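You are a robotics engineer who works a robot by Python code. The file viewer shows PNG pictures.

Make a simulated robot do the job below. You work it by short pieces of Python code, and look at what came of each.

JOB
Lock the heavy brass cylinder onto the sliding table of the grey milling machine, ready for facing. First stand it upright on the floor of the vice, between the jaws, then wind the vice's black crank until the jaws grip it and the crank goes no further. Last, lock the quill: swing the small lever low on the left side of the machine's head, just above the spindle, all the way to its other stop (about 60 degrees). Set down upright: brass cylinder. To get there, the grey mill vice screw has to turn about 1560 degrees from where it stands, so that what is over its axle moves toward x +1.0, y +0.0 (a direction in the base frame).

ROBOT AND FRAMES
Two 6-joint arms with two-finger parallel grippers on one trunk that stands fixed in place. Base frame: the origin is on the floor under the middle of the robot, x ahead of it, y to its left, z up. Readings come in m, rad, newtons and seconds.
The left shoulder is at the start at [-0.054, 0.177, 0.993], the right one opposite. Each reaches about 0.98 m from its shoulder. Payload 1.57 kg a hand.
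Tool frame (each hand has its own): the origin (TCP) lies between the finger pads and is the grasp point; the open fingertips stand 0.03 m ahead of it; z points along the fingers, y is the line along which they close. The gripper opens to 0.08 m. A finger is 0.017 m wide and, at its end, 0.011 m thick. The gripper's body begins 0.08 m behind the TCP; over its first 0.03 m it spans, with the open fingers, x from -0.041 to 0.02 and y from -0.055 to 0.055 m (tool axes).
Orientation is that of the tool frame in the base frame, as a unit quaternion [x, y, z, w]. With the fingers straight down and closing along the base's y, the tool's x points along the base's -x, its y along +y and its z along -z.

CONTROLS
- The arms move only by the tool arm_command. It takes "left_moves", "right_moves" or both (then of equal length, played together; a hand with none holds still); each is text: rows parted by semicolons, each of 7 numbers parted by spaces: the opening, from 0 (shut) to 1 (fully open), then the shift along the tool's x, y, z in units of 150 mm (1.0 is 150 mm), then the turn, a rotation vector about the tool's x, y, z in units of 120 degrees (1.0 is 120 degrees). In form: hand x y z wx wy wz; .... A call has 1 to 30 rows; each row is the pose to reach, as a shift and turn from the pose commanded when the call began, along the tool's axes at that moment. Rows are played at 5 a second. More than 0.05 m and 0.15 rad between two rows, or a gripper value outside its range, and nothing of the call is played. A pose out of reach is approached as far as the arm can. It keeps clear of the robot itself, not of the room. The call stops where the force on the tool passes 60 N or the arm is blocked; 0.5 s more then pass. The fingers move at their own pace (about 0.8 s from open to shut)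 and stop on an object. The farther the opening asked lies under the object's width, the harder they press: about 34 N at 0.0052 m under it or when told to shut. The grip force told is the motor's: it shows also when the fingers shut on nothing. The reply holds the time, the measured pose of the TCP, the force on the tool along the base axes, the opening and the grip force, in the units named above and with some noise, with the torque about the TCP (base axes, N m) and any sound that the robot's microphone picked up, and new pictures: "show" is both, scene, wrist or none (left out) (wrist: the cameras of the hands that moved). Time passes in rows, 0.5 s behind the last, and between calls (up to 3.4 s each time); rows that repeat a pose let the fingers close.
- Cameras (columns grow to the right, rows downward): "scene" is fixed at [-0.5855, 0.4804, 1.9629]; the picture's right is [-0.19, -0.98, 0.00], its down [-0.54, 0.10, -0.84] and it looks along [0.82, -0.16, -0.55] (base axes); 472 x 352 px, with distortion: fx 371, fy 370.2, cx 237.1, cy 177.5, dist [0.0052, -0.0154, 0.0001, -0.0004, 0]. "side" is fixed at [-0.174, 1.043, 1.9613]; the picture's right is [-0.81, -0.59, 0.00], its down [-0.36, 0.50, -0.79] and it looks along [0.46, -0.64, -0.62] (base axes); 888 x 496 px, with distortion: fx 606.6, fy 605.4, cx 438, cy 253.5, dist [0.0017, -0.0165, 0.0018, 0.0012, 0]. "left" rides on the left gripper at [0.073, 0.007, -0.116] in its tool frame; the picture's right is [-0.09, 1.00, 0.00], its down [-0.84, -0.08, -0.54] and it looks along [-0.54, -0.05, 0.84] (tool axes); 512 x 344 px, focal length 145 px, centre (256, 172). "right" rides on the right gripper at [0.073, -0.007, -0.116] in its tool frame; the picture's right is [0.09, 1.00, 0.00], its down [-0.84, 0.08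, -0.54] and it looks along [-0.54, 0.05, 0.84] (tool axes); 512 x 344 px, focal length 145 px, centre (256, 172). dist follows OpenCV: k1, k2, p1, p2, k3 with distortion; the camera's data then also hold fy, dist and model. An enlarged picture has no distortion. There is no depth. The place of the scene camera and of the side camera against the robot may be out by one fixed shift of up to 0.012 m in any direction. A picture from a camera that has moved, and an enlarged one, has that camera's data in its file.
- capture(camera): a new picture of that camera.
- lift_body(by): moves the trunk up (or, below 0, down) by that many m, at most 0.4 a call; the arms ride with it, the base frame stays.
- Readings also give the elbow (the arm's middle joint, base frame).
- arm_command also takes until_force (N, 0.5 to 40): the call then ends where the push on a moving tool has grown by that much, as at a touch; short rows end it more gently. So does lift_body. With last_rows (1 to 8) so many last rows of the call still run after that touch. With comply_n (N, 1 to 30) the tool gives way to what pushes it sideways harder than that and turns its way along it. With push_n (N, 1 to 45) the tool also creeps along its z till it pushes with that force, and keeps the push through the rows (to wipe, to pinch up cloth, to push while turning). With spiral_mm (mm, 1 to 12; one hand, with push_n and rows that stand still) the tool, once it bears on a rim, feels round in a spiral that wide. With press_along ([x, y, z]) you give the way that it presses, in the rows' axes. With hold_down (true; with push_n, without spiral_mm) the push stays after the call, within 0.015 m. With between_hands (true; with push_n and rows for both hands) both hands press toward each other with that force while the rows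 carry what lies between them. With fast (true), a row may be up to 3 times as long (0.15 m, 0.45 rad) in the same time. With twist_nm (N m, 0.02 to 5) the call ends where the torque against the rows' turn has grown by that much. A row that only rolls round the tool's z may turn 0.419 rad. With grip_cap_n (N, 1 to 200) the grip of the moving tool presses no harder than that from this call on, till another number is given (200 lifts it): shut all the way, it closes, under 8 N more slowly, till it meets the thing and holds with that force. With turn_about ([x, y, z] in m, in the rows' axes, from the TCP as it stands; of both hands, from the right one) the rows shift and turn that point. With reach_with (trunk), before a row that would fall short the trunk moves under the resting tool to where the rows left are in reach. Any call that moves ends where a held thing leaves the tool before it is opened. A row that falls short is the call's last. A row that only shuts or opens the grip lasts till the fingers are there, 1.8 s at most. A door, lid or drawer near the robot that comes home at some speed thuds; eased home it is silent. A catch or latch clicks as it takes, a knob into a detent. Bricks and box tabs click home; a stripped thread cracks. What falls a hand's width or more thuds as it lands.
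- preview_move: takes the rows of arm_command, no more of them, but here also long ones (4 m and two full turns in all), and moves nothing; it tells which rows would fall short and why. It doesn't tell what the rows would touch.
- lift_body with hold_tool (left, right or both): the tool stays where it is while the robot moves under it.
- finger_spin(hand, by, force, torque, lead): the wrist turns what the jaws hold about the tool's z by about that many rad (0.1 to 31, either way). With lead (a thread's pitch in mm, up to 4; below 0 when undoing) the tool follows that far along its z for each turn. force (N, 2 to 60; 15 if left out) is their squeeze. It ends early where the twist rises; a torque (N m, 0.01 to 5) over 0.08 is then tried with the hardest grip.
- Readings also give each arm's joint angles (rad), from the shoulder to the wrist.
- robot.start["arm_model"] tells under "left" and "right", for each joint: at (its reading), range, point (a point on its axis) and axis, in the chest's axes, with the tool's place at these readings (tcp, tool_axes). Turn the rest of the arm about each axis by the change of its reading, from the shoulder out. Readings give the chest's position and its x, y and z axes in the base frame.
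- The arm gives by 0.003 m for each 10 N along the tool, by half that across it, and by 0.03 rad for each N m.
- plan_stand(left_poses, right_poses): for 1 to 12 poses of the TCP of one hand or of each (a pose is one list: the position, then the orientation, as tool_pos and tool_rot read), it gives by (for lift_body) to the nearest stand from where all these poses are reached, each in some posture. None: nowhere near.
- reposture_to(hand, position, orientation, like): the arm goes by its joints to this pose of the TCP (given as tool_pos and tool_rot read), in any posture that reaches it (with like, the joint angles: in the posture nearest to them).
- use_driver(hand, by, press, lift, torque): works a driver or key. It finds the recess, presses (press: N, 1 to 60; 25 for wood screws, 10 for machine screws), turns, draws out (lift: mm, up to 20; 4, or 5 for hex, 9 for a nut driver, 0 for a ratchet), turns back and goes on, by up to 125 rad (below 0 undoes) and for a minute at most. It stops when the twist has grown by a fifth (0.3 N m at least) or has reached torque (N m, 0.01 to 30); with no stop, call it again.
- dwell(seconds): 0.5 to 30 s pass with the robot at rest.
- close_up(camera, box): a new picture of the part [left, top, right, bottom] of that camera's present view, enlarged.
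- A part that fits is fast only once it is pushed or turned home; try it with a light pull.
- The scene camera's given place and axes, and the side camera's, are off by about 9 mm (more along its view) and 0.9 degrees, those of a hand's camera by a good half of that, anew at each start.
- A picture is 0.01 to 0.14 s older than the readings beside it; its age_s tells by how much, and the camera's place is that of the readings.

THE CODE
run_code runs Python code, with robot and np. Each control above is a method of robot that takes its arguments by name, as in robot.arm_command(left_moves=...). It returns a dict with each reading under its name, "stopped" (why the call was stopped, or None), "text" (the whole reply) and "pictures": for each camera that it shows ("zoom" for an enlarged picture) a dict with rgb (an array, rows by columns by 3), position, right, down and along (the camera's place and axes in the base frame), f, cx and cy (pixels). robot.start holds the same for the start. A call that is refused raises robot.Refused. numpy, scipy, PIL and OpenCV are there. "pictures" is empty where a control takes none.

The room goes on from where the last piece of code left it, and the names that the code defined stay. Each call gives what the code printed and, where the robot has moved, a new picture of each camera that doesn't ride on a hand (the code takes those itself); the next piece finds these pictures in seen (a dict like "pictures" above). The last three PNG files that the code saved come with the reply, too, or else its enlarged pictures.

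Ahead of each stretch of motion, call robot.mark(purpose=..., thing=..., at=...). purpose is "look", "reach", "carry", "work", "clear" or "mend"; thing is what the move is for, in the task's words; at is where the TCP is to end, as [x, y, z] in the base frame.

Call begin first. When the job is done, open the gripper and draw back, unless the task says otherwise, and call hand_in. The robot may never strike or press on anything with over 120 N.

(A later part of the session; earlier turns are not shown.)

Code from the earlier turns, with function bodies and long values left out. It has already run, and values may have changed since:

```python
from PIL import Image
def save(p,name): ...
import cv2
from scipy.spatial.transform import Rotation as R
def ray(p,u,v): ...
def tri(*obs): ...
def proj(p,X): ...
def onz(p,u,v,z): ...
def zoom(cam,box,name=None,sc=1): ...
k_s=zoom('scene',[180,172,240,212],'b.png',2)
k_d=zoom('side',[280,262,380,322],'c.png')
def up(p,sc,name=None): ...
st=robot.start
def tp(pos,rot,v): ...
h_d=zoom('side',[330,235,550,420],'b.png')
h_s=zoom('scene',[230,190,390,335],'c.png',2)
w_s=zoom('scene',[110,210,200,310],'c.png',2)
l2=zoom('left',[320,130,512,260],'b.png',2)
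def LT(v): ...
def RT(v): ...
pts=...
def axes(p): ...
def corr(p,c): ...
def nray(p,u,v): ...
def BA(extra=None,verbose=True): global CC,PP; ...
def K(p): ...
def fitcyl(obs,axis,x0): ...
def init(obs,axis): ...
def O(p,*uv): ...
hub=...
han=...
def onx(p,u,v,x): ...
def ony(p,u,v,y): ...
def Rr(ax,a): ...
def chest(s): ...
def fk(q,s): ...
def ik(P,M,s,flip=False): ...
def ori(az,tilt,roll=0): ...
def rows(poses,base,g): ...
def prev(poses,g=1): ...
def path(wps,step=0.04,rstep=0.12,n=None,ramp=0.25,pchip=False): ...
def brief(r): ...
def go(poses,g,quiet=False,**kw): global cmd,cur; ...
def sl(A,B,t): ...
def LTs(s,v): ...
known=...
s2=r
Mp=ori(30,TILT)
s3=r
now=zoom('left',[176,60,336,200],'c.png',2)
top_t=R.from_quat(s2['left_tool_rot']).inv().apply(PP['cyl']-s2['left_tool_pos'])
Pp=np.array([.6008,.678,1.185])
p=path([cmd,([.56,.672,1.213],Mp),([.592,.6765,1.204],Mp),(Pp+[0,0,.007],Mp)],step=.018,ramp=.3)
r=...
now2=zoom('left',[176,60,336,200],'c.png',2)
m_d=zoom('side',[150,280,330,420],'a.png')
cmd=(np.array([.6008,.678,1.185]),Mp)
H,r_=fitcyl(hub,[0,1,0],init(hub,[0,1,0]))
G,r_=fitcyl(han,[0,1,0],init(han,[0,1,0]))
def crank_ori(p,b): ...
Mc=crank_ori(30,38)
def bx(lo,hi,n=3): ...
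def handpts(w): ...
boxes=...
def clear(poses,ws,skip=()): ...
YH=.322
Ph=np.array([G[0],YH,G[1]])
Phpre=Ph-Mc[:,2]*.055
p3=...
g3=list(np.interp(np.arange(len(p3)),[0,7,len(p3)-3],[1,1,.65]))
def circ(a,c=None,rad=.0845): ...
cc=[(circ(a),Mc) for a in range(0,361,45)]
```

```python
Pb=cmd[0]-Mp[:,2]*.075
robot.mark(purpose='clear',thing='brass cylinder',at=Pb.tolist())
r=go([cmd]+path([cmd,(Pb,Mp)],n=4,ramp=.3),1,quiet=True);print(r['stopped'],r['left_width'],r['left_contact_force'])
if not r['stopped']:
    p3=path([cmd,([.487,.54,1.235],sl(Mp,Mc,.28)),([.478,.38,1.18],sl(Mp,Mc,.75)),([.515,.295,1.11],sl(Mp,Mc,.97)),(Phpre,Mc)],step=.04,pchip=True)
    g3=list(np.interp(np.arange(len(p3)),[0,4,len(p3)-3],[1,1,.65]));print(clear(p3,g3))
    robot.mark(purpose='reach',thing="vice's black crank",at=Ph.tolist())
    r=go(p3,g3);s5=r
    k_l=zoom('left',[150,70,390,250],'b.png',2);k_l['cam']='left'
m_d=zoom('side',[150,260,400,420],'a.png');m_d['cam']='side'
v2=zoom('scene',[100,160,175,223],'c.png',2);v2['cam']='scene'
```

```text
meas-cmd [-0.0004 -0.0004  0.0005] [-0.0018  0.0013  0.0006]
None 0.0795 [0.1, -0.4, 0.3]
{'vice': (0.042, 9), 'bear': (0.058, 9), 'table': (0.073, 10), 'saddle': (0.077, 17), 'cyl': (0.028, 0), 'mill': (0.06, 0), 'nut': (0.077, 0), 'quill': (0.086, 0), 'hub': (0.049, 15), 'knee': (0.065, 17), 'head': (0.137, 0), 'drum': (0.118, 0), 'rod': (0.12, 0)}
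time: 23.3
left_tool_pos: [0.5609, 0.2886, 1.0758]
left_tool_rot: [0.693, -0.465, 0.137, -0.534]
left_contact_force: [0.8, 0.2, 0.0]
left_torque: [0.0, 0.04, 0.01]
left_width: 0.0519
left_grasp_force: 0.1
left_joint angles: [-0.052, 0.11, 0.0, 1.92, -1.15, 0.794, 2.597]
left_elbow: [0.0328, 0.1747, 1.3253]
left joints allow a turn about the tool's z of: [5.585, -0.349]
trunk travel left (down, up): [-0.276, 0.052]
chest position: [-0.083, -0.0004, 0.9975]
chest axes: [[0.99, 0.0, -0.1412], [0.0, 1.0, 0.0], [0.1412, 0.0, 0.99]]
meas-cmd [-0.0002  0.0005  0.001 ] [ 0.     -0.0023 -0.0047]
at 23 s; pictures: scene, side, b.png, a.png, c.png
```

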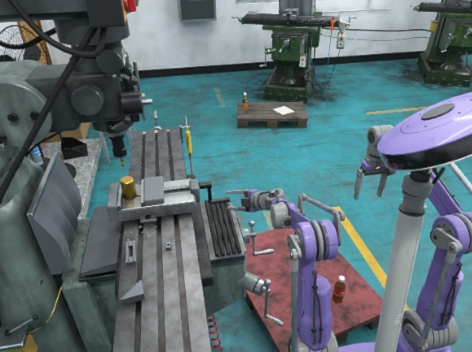

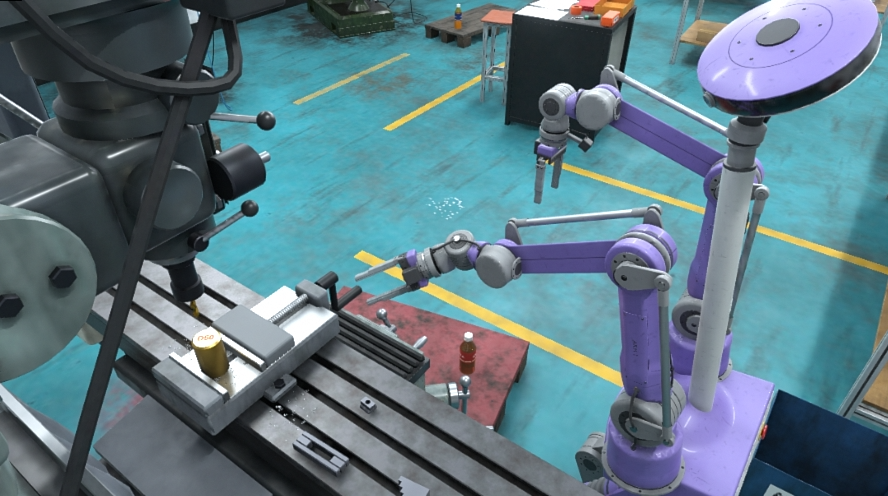

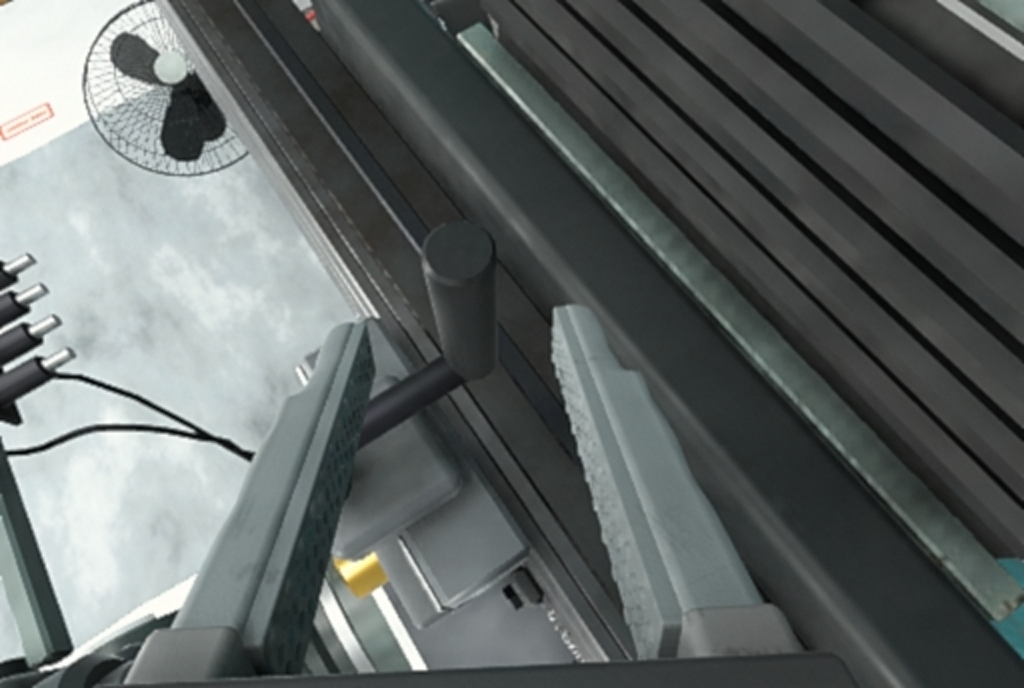

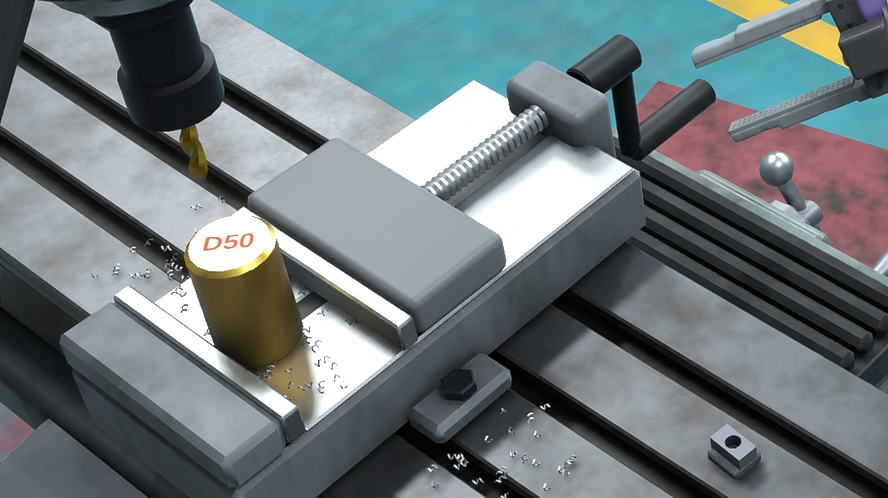

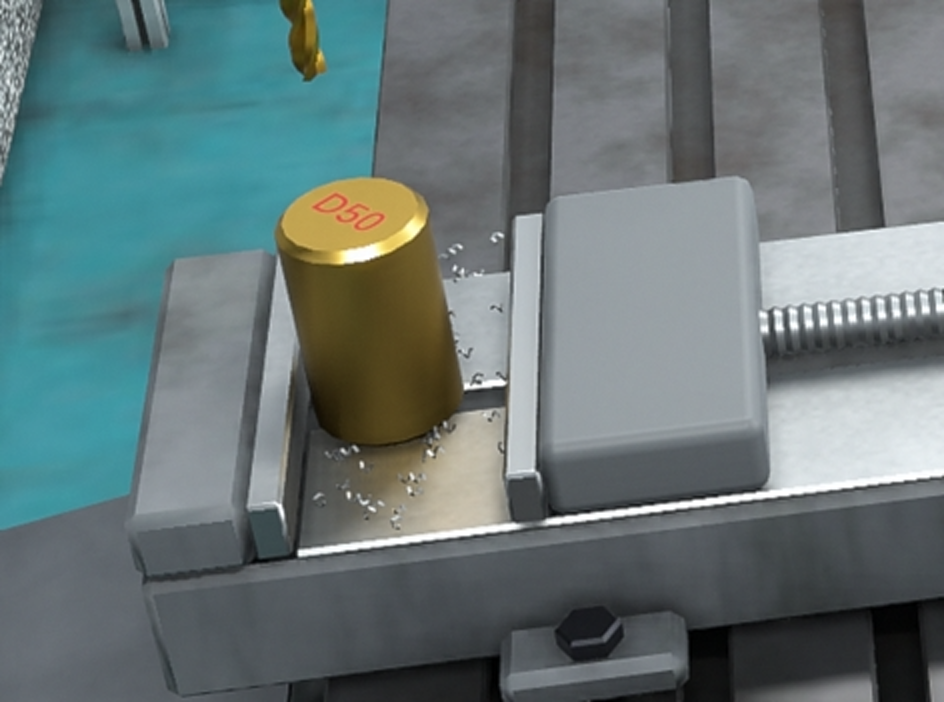

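```python
print('cyl top',tri((K(v2),350,213),(K(m_d),229,243)))
print('handle end',ony(K(k_l),458,251,.294),proj(K(k_l),[G[0],.294,G[1]]))
han2=han+O(k_l,(423,275),(441,350),(497,270),(498,355))
G,r_=fitcyl(han2,[0,1,0],list(G));print(G,r_)
# overlay of the crank model on the fixed cameras
def ring(p,c,r,y,col,im):
    Q=np.array([proj(K(p),[c[0]+r*np.cos(t),y,c[1]+r*np.sin(t)]) for t in np.linspace(0,2*np.pi,60)])
    cv2.polylines(im,[np.round(Q*8).astype(np.int32)],True,col,1,cv2.LINE_AA,3)
for p,nm in((k_s,'a.png'),(k_d,'b.png'),(l2,'c.png')):
    im=np.ascontiguousarray(np.asarray(p['rgb']).astype(np.uint8)).copy()
    for y in(.3645,.413): ring(p,H,.0137,y,(255,0,0),im)
    for y in(.294,.372): ring(p,G,.0105,y,(255,255,0),im)
    Image.fromarray(im).save(nm)
```

```text
cyl top (array([0.5999, 0.6776, 1.2058]), [0.00011433801524592573, 0.00011433801524603168])
handle end [0.5991 0.294  1.052 ] [455.4043 254.2057]
[0.5991 1.0525 0.0106] [ 0.1 -0.2 -0.9 -0.1 -0.9 -0.1  0.1  0.2 -0.1 -0.4  0.3  0.5 -0.   0.4
  0.6  0.5]
at 23 s; pictures: a.png, b.png, c.png
```

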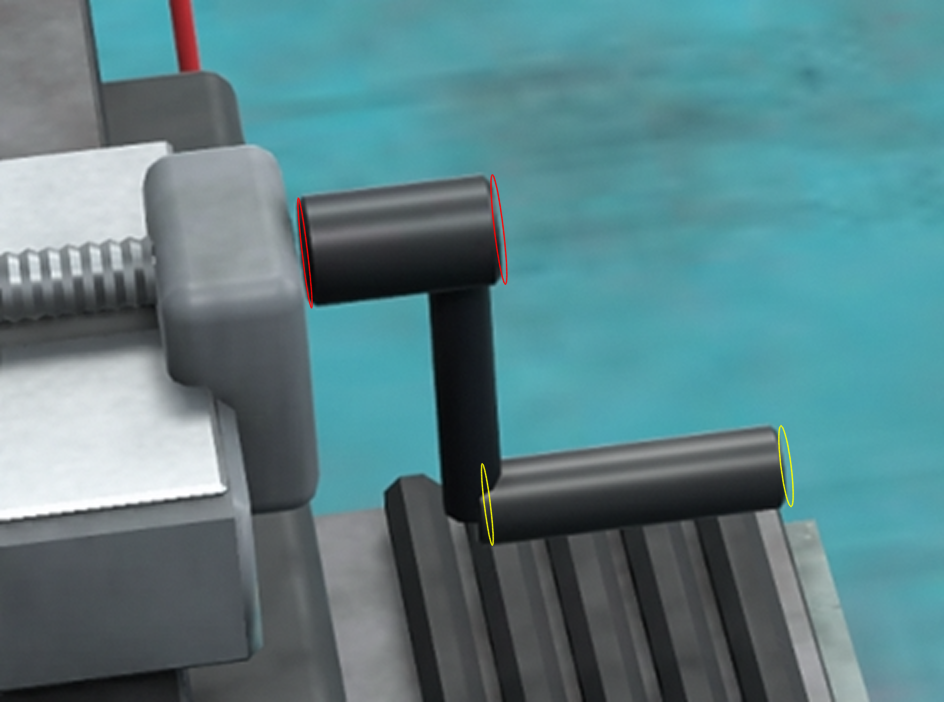

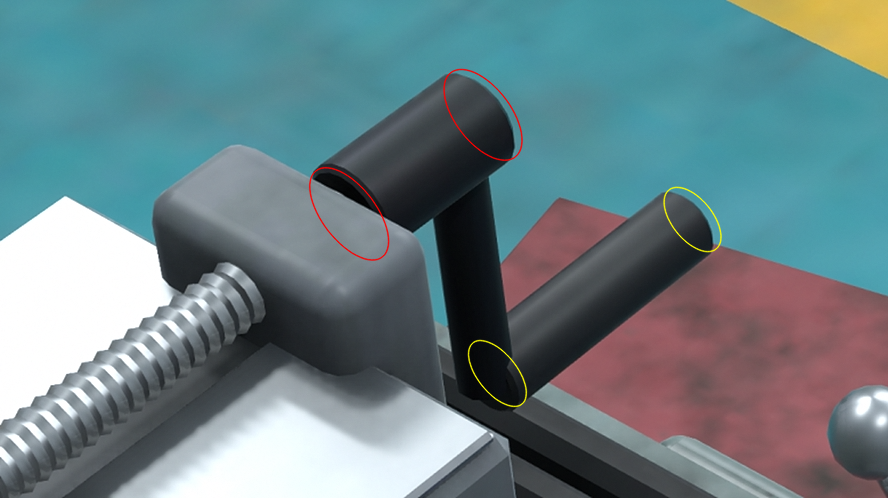

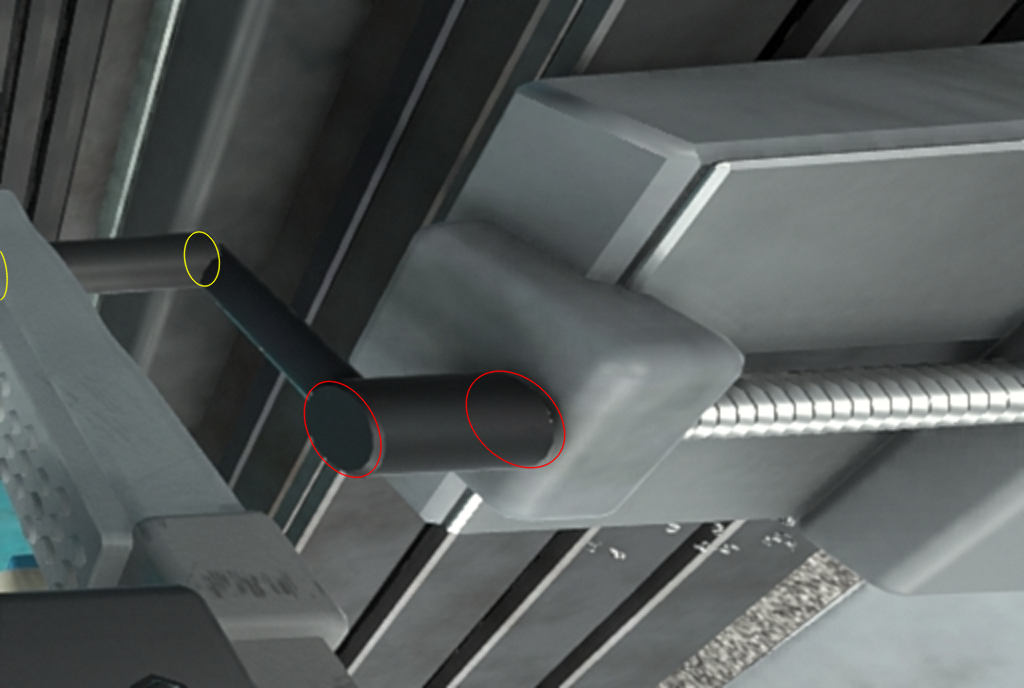

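```python
HC=np.array([.5997,1.1363]);RAD=.0848
robot.mark(purpose='reach',thing="vice's black crank",at=circ(0,HC,RAD).tolist())
p=path([cmd,(circ(0.3,HC,RAD),Mc)],n=4,ramp=.3)
r=go(p+[p[-1]]*2,[.65]*4+[0,0],grip_cap_n=12);s6=r
k0=zoom('left',[150,70,390,250],'b.png',2);k0['cam']='left'
```

```text
time: 27.2
left_tool_pos: [0.599, 0.3228, 1.0531]
left_tool_rot: [0.693, -0.464, 0.137, -0.534]
left_contact_force: [-0.7, 0.7, -0.1]
left_mean force: [-0.14, 0.08, 0.01]
left_torque: [-0.01, 0.01, 0.01]
left_width: 0.0217
left_grasp_force: 9.9
left_joint angles: [0.024, 0.243, 0.0, 1.953, -1.114, 0.724, 2.55]
left_elbow: [0.0763, 0.1817, 1.312]
left joints allow a turn about the tool's z of: [5.411, -0.349]
trunk travel left (down, up): [-0.276, 0.052]
chest position: [-0.0829, -0.0004, 0.9975]
chest axes: [[0.99, 0.0, -0.1413], [0.0, 1.0, 0.0], [0.1413, 0.0, 0.99]]
meas-cmd [-0.0003  0.0008  0.0016] [-0.0002 -0.0034 -0.0033]
at 27 s; pictures: scene, side, b.png
```

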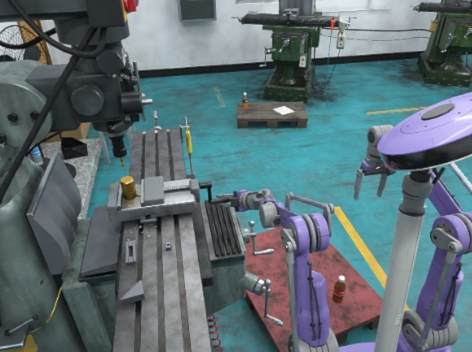

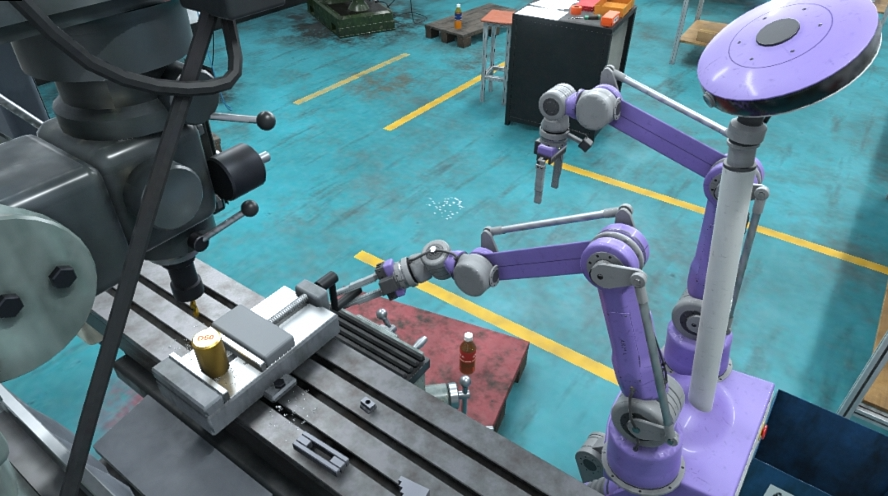

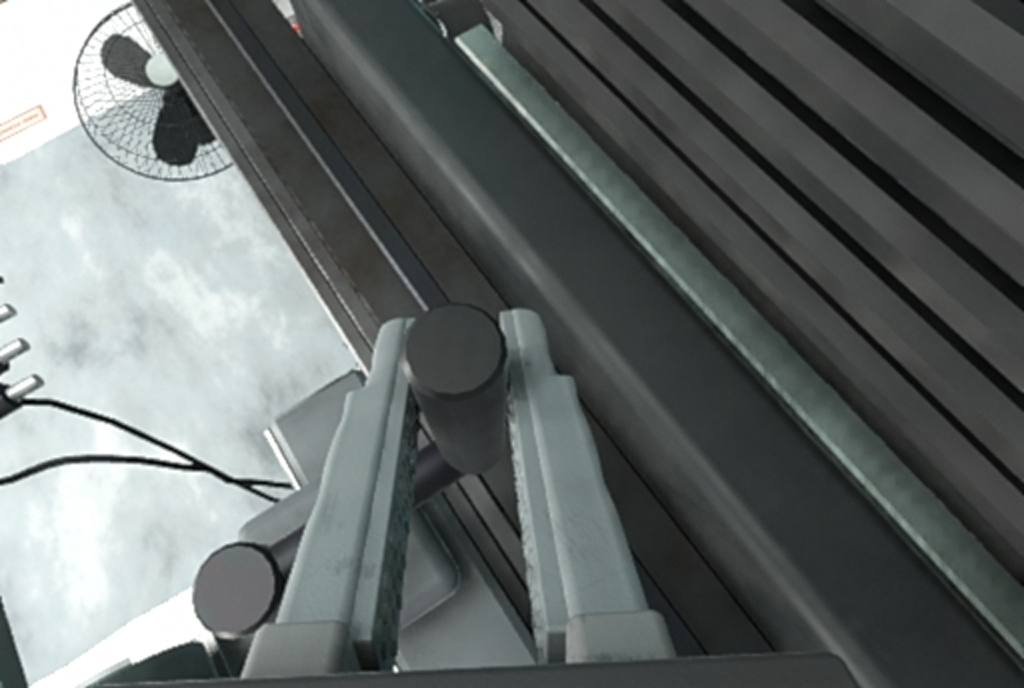

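```python
print('hub',ony(K(k0),235,588,.365),'handle',ony(K(k0),454,349,.295))
ANG=0.3
def wind(to,step=14,**kw):
    global ANG
    n=int(np.ceil(abs(to-ANG)/step+1));w=np.ones(n);w[0]=w[-1]=.5
    a=ANG+(to-ANG)*np.cumsum(w)/w.sum()
    r=go([(circ(x,HC,RAD),Mc) for x in a],0,**kw)
    P=np.array(r['left_tool_pos']);m=np.degrees(np.arctan2(-(P[0]-H[0]),-(P[2]-H[1])))
    if not r['stopped']: ANG=to
    F=np.array(r['left_contact_force']);t=np.radians(m)
    print('angle',m%360,'rad',np.hypot(P[0]-H[0],P[2]-H[1]),'F tang',F@[-np.cos(t),0,np.sin(t)],'F rad',F@[-np.sin(t),0,-np.cos(t)])
    return r
def looks():
    global k1,v2
    k1=zoom('left',[150,70,390,250],'b.png',2);k1['cam']='left'
    v2=zoom('scene',[100,160,175,223],'c.png',2);v2['cam']='scene'
robot.mark(purpose='work',thing="vice's black crank",at=circ(1560,HC,RAD).tolist())
r=wind(270,step=12);looks()
```

```text
hub [0.6003 0.365  1.1347] handle [0.5997 0.295  1.0506]
time: 32.6
left_tool_pos: [0.6874, 0.3222, 1.1377]
left_tool_rot: [0.694, -0.465, 0.135, -0.533]
left_contact_force: [11.8, 0.7, 4.7]
left_torque: [-0.05, 0.2, 0.11]
left_width: 0.0217
left_grasp_force: 14.4
left_joint angles: [0.019, 0.403, 0.0, 1.581, -1.114, 0.733, 2.548]
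left_elbow: [0.1226, 0.1802, 1.2877]
left joints allow a turn about the tool's z of: [5.411, -0.349]
trunk travel left (down, up): [-0.276, 0.052]
chest position: [-0.0824, 0.0005, 0.9982]
chest axes: [[0.9898, 0.0, -0.1423], [0.0, 1.0, 0.0], [0.1423, 0.0, 0.9898]]
meas-cmd [0.0029 0.0002 0.0014] [-0.0006  0.0016 -0.0019]
angle 269.6602275370068 rad 0.08765166141420203 F tang -4.629942020127086 F rad 11.827664050448064
at 33 s; pictures: scene, side, b.png, c.png
```

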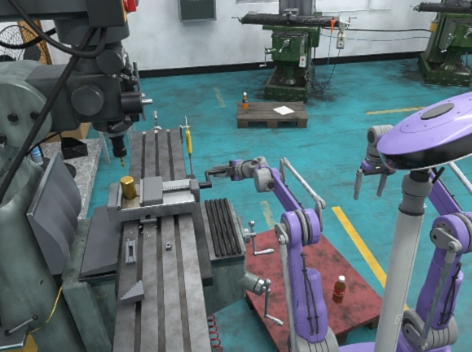

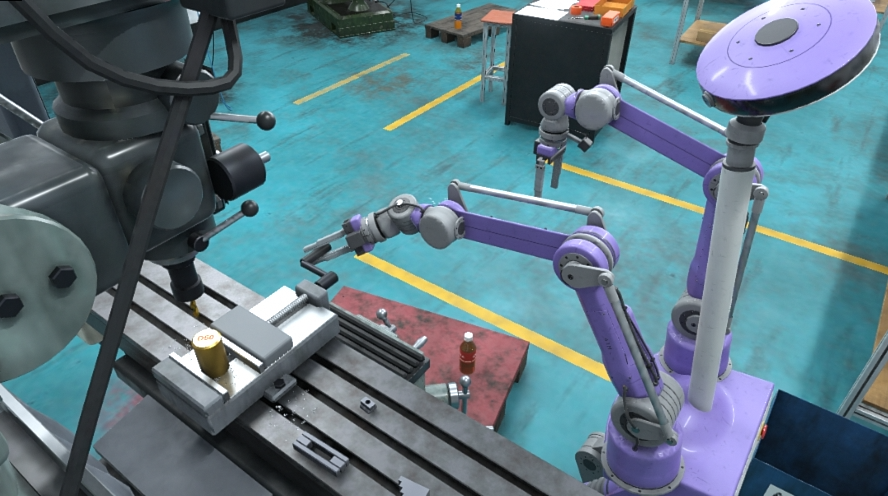

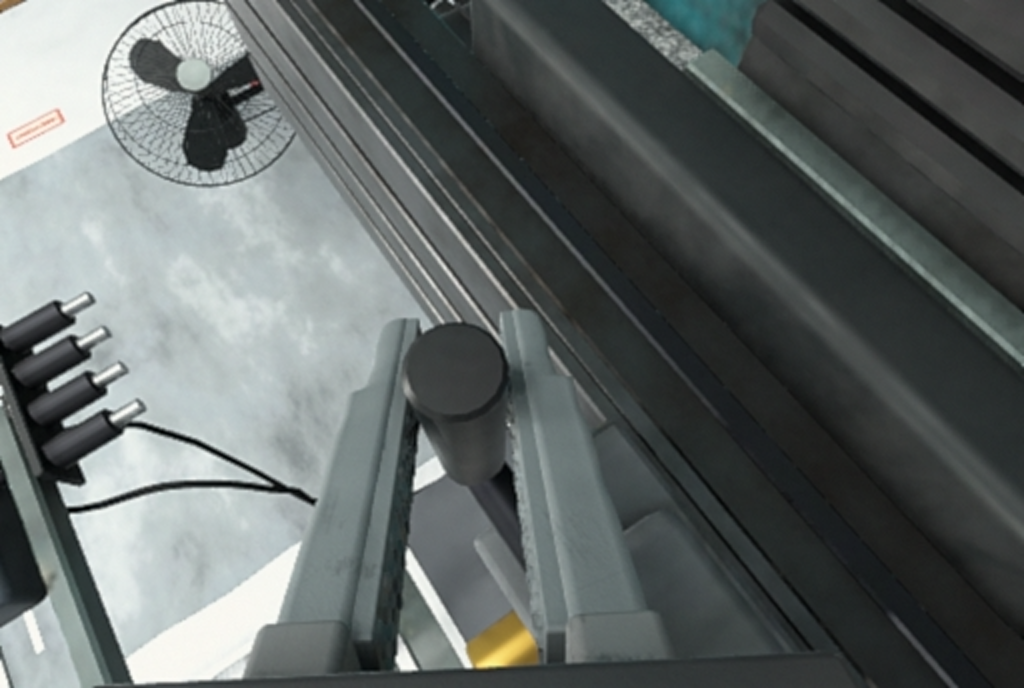

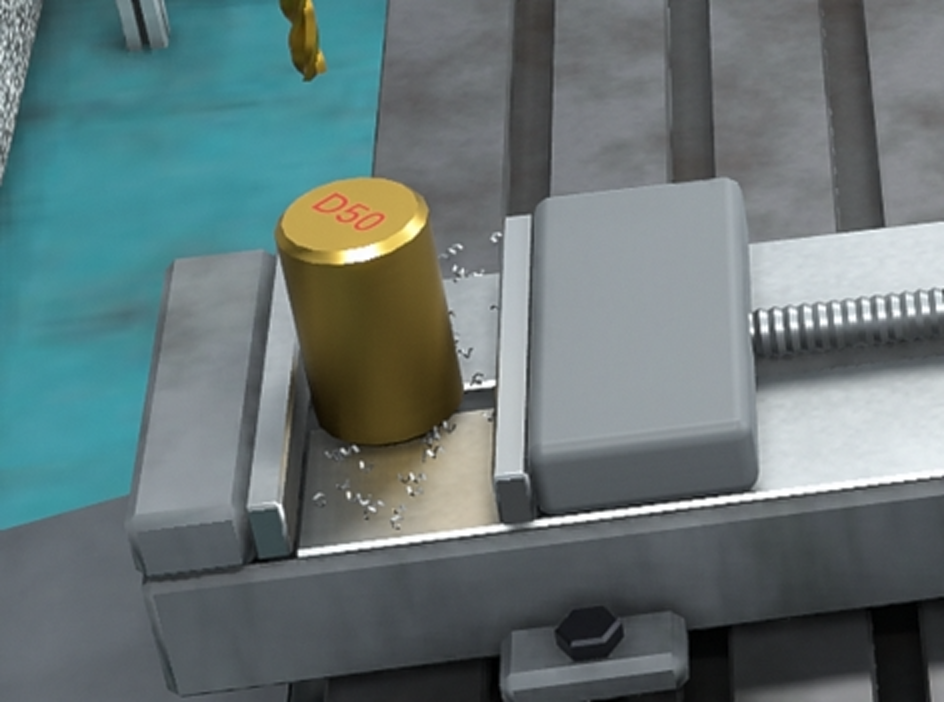

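```python
print('handle',ony(K(k1),456,368,.295))
r=wind(690,step=14.6);looks()
```

```text
handle [0.6847 0.295  1.1366]
time: 39.1
left_tool_pos: [0.6407, 0.3225, 1.0644]
left_tool_rot: [0.694, -0.465, 0.132, -0.533]
left_contact_force: [3.3, 0.4, 1.2]
left_torque: [-0.1, 0.12, 0.14]
left_width: 0.0217
left_grasp_force: 13.5
left_joint angles: [0.019, 0.337, 0.0, 1.859, -1.112, 0.738, 2.545]
left_elbow: [0.1023, 0.1788, 1.2974]
left joints allow a turn about the tool's z of: [5.411, -0.349]
trunk travel left (down, up): [-0.276, 0.052]
chest position: [-0.0837, 0.001, 0.9979]
chest axes: [[0.99, 0.0, -0.1414], [0.0, 1.0, -0.0001], [0.1414, 0.0001, 0.99]]
meas-cmd [-0.0014  0.0005  0.0015] [0.0022 0.0058 0.0013]
angle 330.63551979189936 rad 0.08350971286871646 F tang -3.4644455853406537 F rad 0.5723781846066913
at 39 s; pictures: scene, side, b.png, c.png
```

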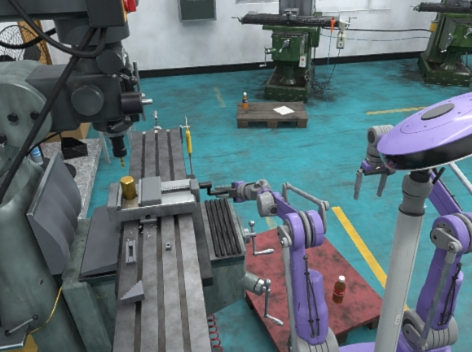

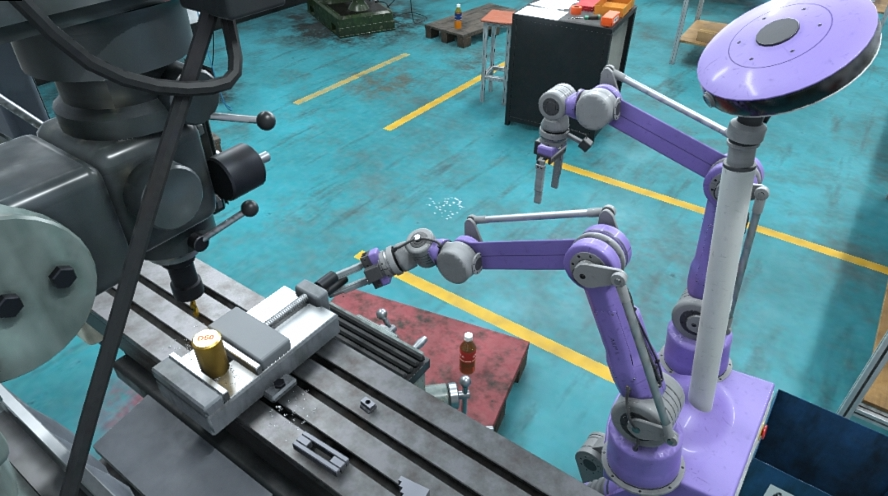

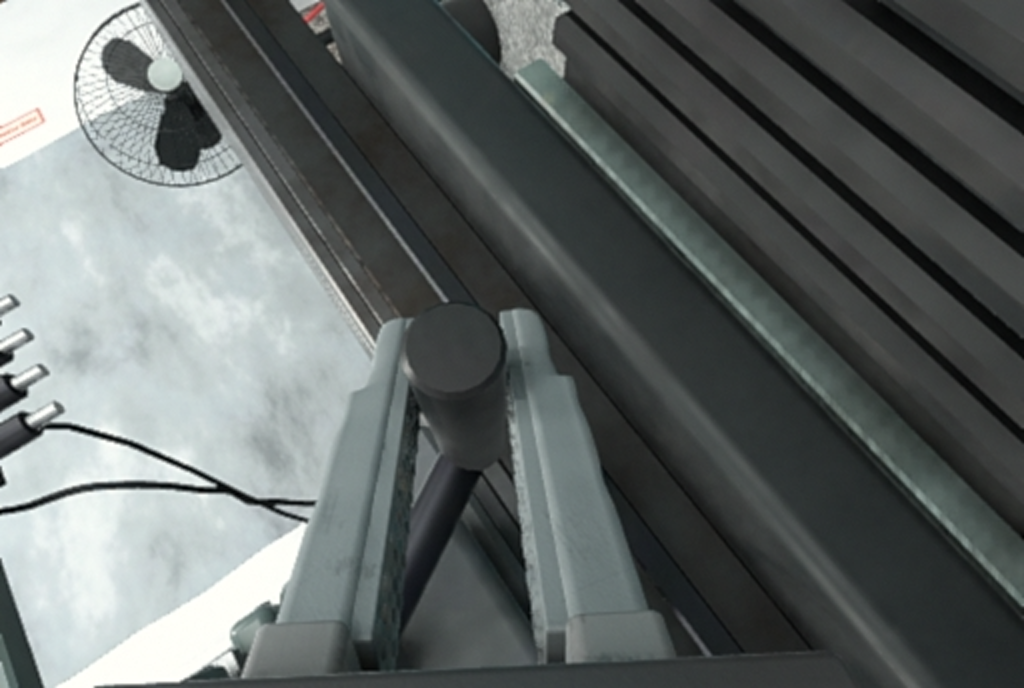

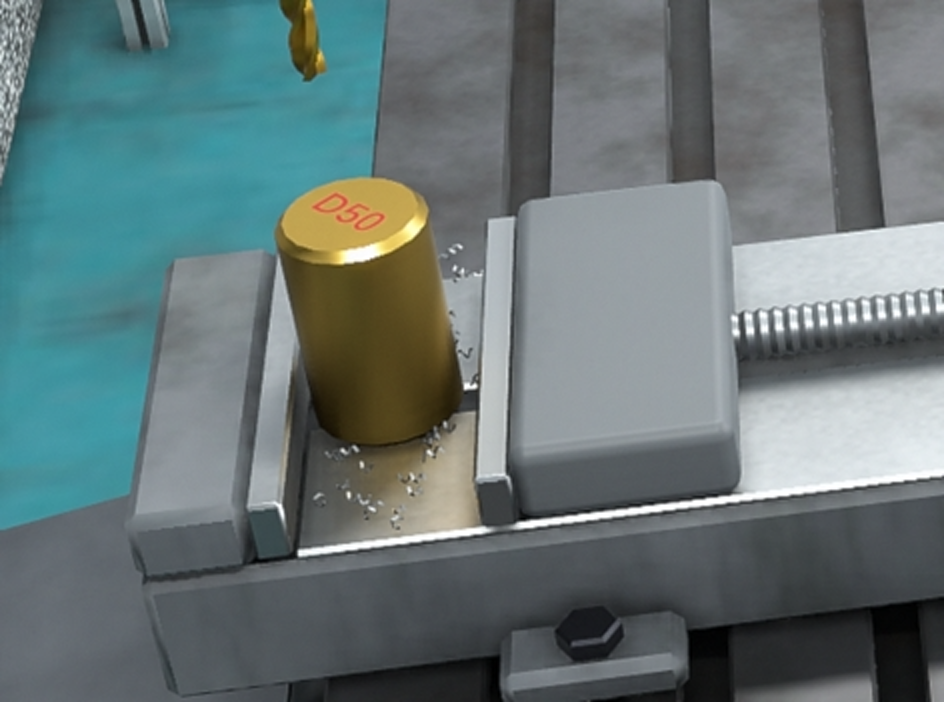

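```python
r=wind(1055,step=14.6)
if not r['stopped'] and abs(r['left_width']-.0217)<.002 and np.linalg.norm(r['left_contact_force'])<20:
    r=wind(1425,step=14.6)
looks()
m_d=zoom('side',[160,310,280,410],'a.png');m_d['cam']='side'
```

```text
time: 44.9
left_tool_pos: [0.6344, 0.3221, 1.0614]
left_tool_rot: [0.694, -0.465, 0.135, -0.533]
left_contact_force: [2.2, 0.3, 0.4]
left_torque: [0.0, 0.03, 0.05]
left_width: 0.0213
left_grasp_force: 12.1
left_joint angles: [0.021, 0.323, 0.0, 1.88, -1.112, 0.73, 2.546]
left_elbow: [0.1004, 0.1807, 1.2982]
left joints allow a turn about the tool's z of: [5.411, -0.349]
trunk travel left (down, up): [-0.276, 0.052]
chest position: [-0.0836, 0.001, 0.9979]
chest axes: [[0.9899, 0.0, -0.1415], [0.0, 1.0, -0.0001], [0.1415, 0.0001, 0.9899]]
meas-cmd [-0.0011  0.0001  0.002 ] [-0.0006  0.0016 -0.0019]
angle 335.4279909536265 rad 0.0833262979076429 F tang -2.1671012293931313 F rad 0.5510646618708004
time: 51.1
left_tool_pos: [0.6225, 0.3216, 1.0554]
left_tool_rot: [0.695, -0.464, 0.134, -0.533]
left_contact_force: [0.1, 0.9, 3.8]
left_torque: [-0.03, 0.06, 0.0]
left_width: 0.0203
left_grasp_force: 13.3
left_joint angles: [0.021, 0.297, 0.0, 1.913, -1.112, 0.733, 2.545]
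left_elbow: [0.0925, 0.1778, 1.3043]
left joints allow a turn about the tool's z of: [5.411, -0.349]
trunk travel left (down, up): [-0.276, 0.052]
chest position: [-0.084, 0.0008, 0.9979]
chest axes: [[0.99, 0.0, -0.1411], [0.0, 1.0, 0.0001], [0.1411, -0.0001, 0.99]]
meas-cmd [ 0.0009 -0.0004  0.001 ] [-0.001   0.0022  0.0015]
angle 344.4541714051852 rad 0.08488563865839643 F tang -1.114776066563793 F rad -3.634181382569747
at 51 s; pictures: scene, side, b.png, c.png, a.png
```

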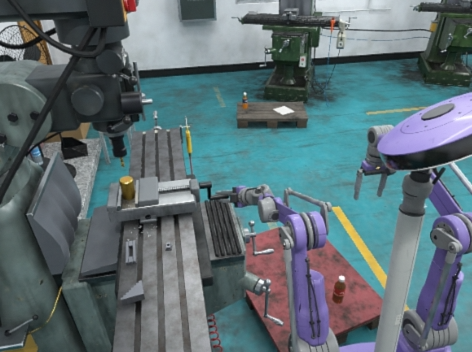

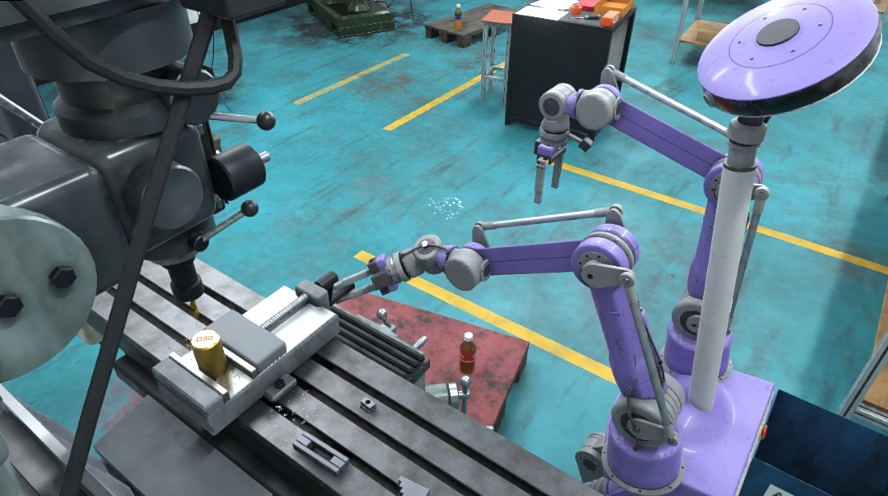

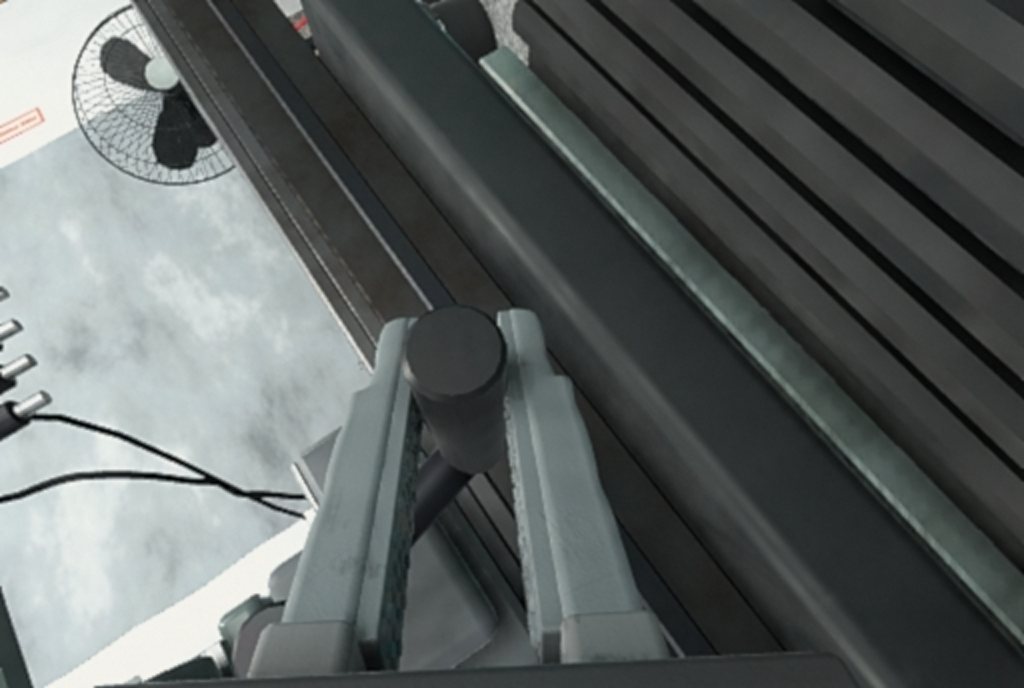

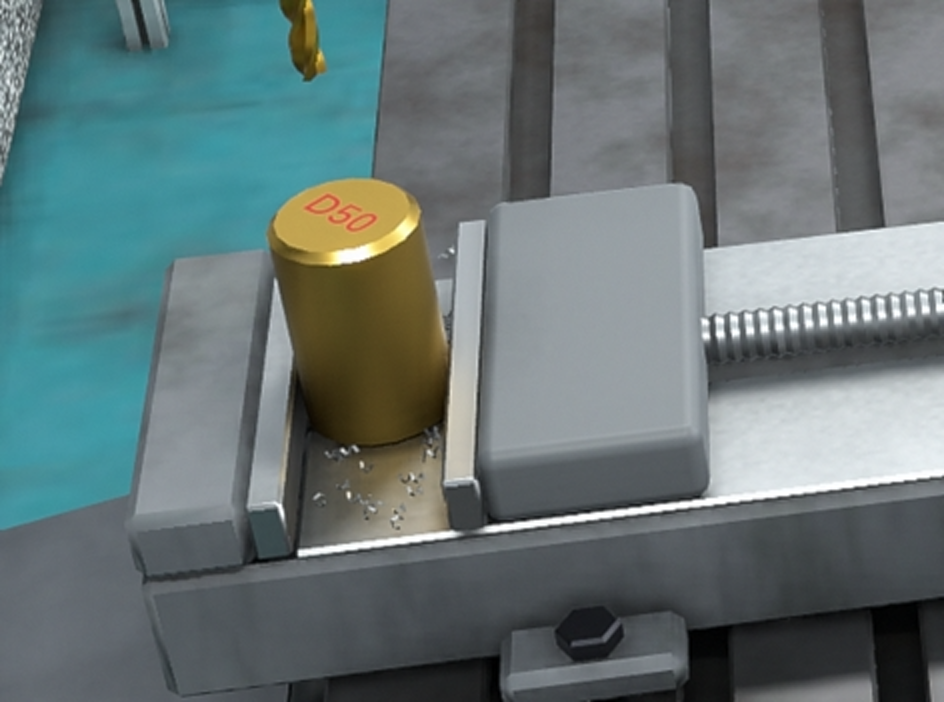

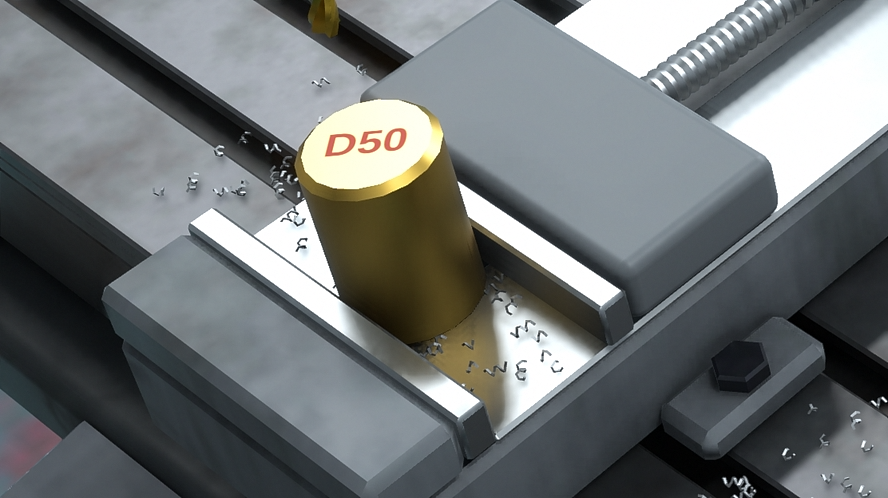

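```python
r=wind(1640,step=7.6,until_force=30,grip_cap_n=26);s7=r
looks()
m_d=zoom('side',[160,310,280,410],'a.png');m_d['cam']='side'
```

```text
time: 57.8
left_tool_pos: [0.5044, 0.3219, 1.1236]
left_tool_rot: [0.696, -0.466, 0.128, -0.531]
left_contact_force: [-4.7, 1.0, 2.0]
left_torque: [0.07, -0.12, 0.11]
left_width: 0.0202
left_grasp_force: 27.2
left_joint angles: [0.024, -0.096, 0.0, 1.782, -1.103, 0.742, 2.529]
left_elbow: [-0.0375, 0.1752, 1.3339]
left joints allow a turn about the tool's z of: [5.411, -0.349]
trunk travel left (down, up): [-0.276, 0.052]
chest position: [-0.0847, 0.0003, 0.9967]
chest axes: [[0.9901, 0.0, -0.1404], [0.0, 1.0, -0.0001], [0.1404, 0.0001, 0.9901]]
stopped in row 15 (left hand): the force on the tool changed by as much as was asked; the commanded pose now lies on the row's line, as far along as the tool got
meas-cmd [0. 0. 0.] [0. 0. 0.]
angle 81.89415852946915 rad 0.09631210637523584 F tang 2.6427287593815003 F rad 4.371039316265403
at 58 s; pictures: scene, side, b.png, c.png, a.png
```

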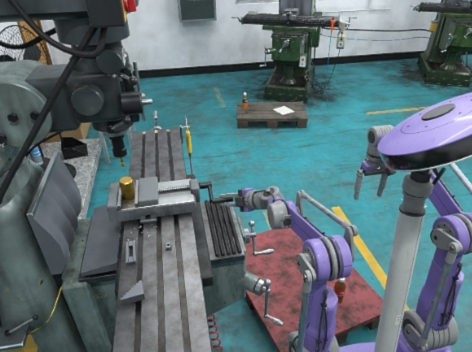

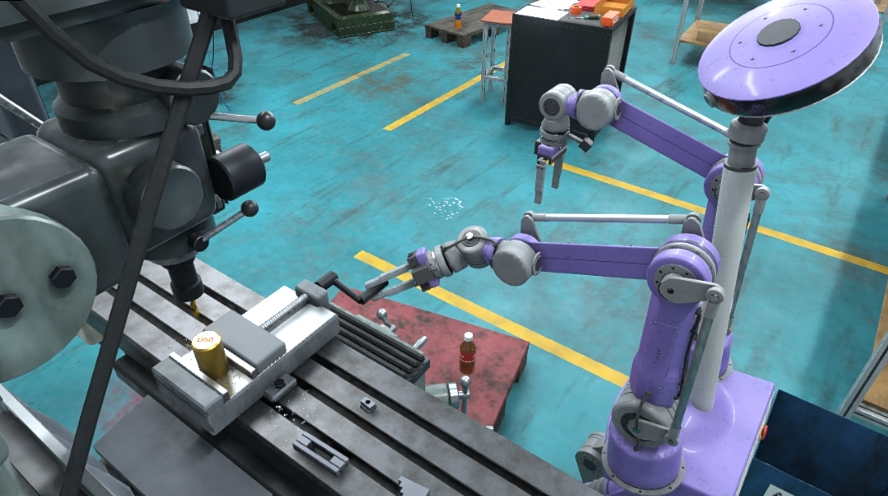

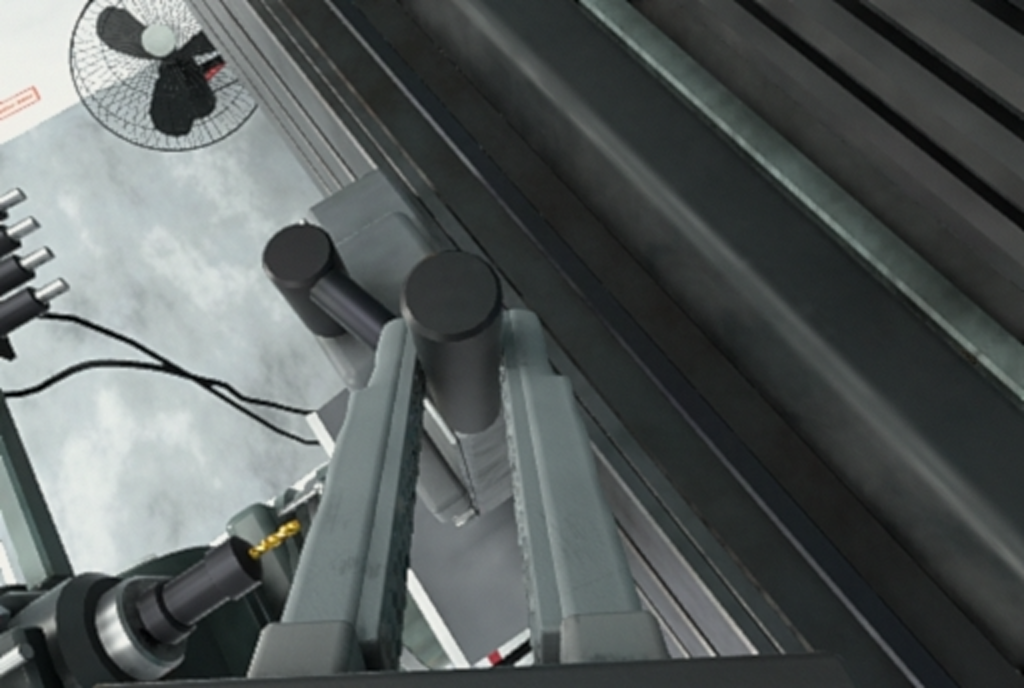

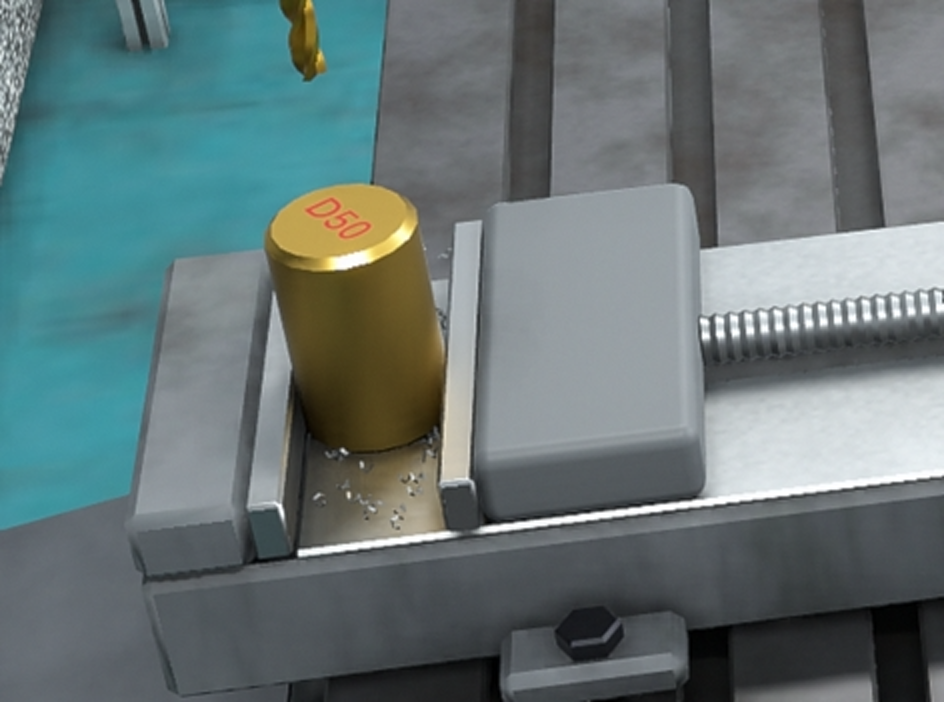

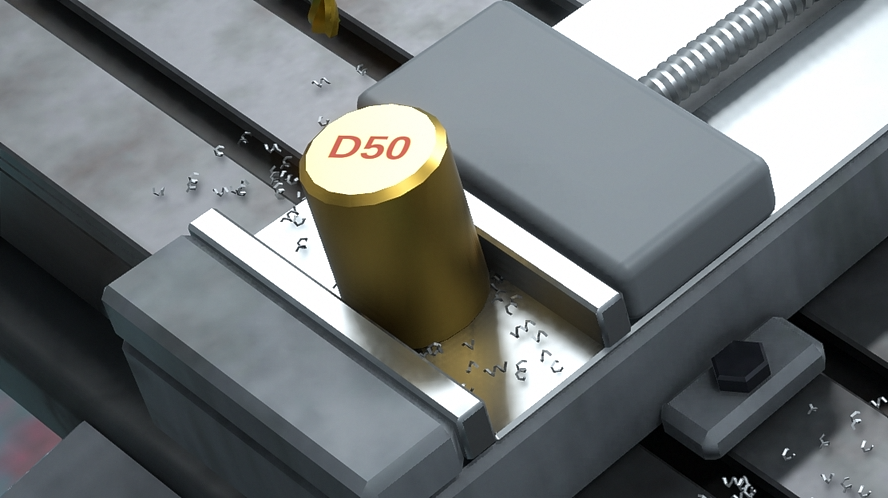

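```python
hu=ony(K(k1),298,256,.365);ha=ony(K(k1),451,292,.295);print(hu,ha,np.hypot(*(ha-hu)[[0,2]]),np.degrees(np.arctan2(-(ha-hu)[0],-(ha-hu)[2])))
print('cyl top',tri((K(v2),339,219),(K(m_d),370,148)))
cy3=O(v2,(270,270),(290,370),(421,250),(441,380))+O(m_d,(306,190),(338,290),(453,155),(486,275))
print(fitcyl(cy3,[0,0,1],[.6,.68,.025]))
print('jaw',tri((K(v2),441,484),(K(m_d),601,310)),tri((K(v2),280,504),(K(m_d),481,401)))
```

```text
[0.5981 0.365  1.1357] [0.5171 0.295  1.1151] 0.08360037721141811 75.73341654382115
cyl top (array([0.5971, 0.681 , 1.2059]), [3.0817528875352604e-05, 3.081752887528845e-05])
(array([0.5946, 0.682 , 0.0242]), array([-0.8,  0.2,  0.9, -1.4, -0.2,  0.8,  0.9, -0.4]))
jaw (array([0.5226, 0.6549, 1.1475]), [0.00011184453637841818, 0.00011184453637846083]) (array([0.5248, 0.7062, 1.1461]), [0.0002677096014569601, 0.00026770960145694906])
at 58 s; pictures: none, as the robot has not moved
```

```python
A0=1516.;P0=cmd[0].copy();cmd=(P0,Mc)
robot.mark(purpose='work',thing="vice's black crank",at=(P0+circ(1560,HC,.084)-circ(A0,HC,.084)).tolist())
aa=A0+4*np.arange(1,22)
r=go([(P0+circ(a,HC,.084)-circ(A0,HC,.084),Mc) for a in aa],0,until_force=32);s8=r
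looks()
m_d=zoom('side',[160,310,280,410],'a.png');m_d['cam']='side'
```

```text
time: 63.2
left_tool_pos: [0.5435, 0.3221, 1.2163]
left_tool_rot: [0.696, -0.473, 0.12, -0.526]
left_contact_force: [-4.7, 0.4, 4.4]
left_torque: [0.03, 0.23, -0.02]
left_width: 0.0217
left_grasp_force: 31.8
left_joint angles: [0.023, -0.033, 0.0, 1.466, -1.082, 0.75, 2.499]
left_elbow: [-0.0186, 0.1785, 1.3348]
left joints allow a turn about the tool's z of: [5.411, -0.349]
trunk travel left (down, up): [-0.276, 0.052]
chest position: [-0.0847, 0.0002, 0.9967]
chest axes: [[0.9901, 0.0, -0.1404], [0.0, 1.0, 0.0], [0.1404, 0.0, 0.9901]]
stopped in row 21 (left hand): the force on the tool changed by as much as was asked; the commanded pose now lies on the row's line, as far along as the tool got
meas-cmd [0. 0. 0.] [0. 0. 0.]
at 63 s; pictures: scene, side, b.png, c.png, a.png
```

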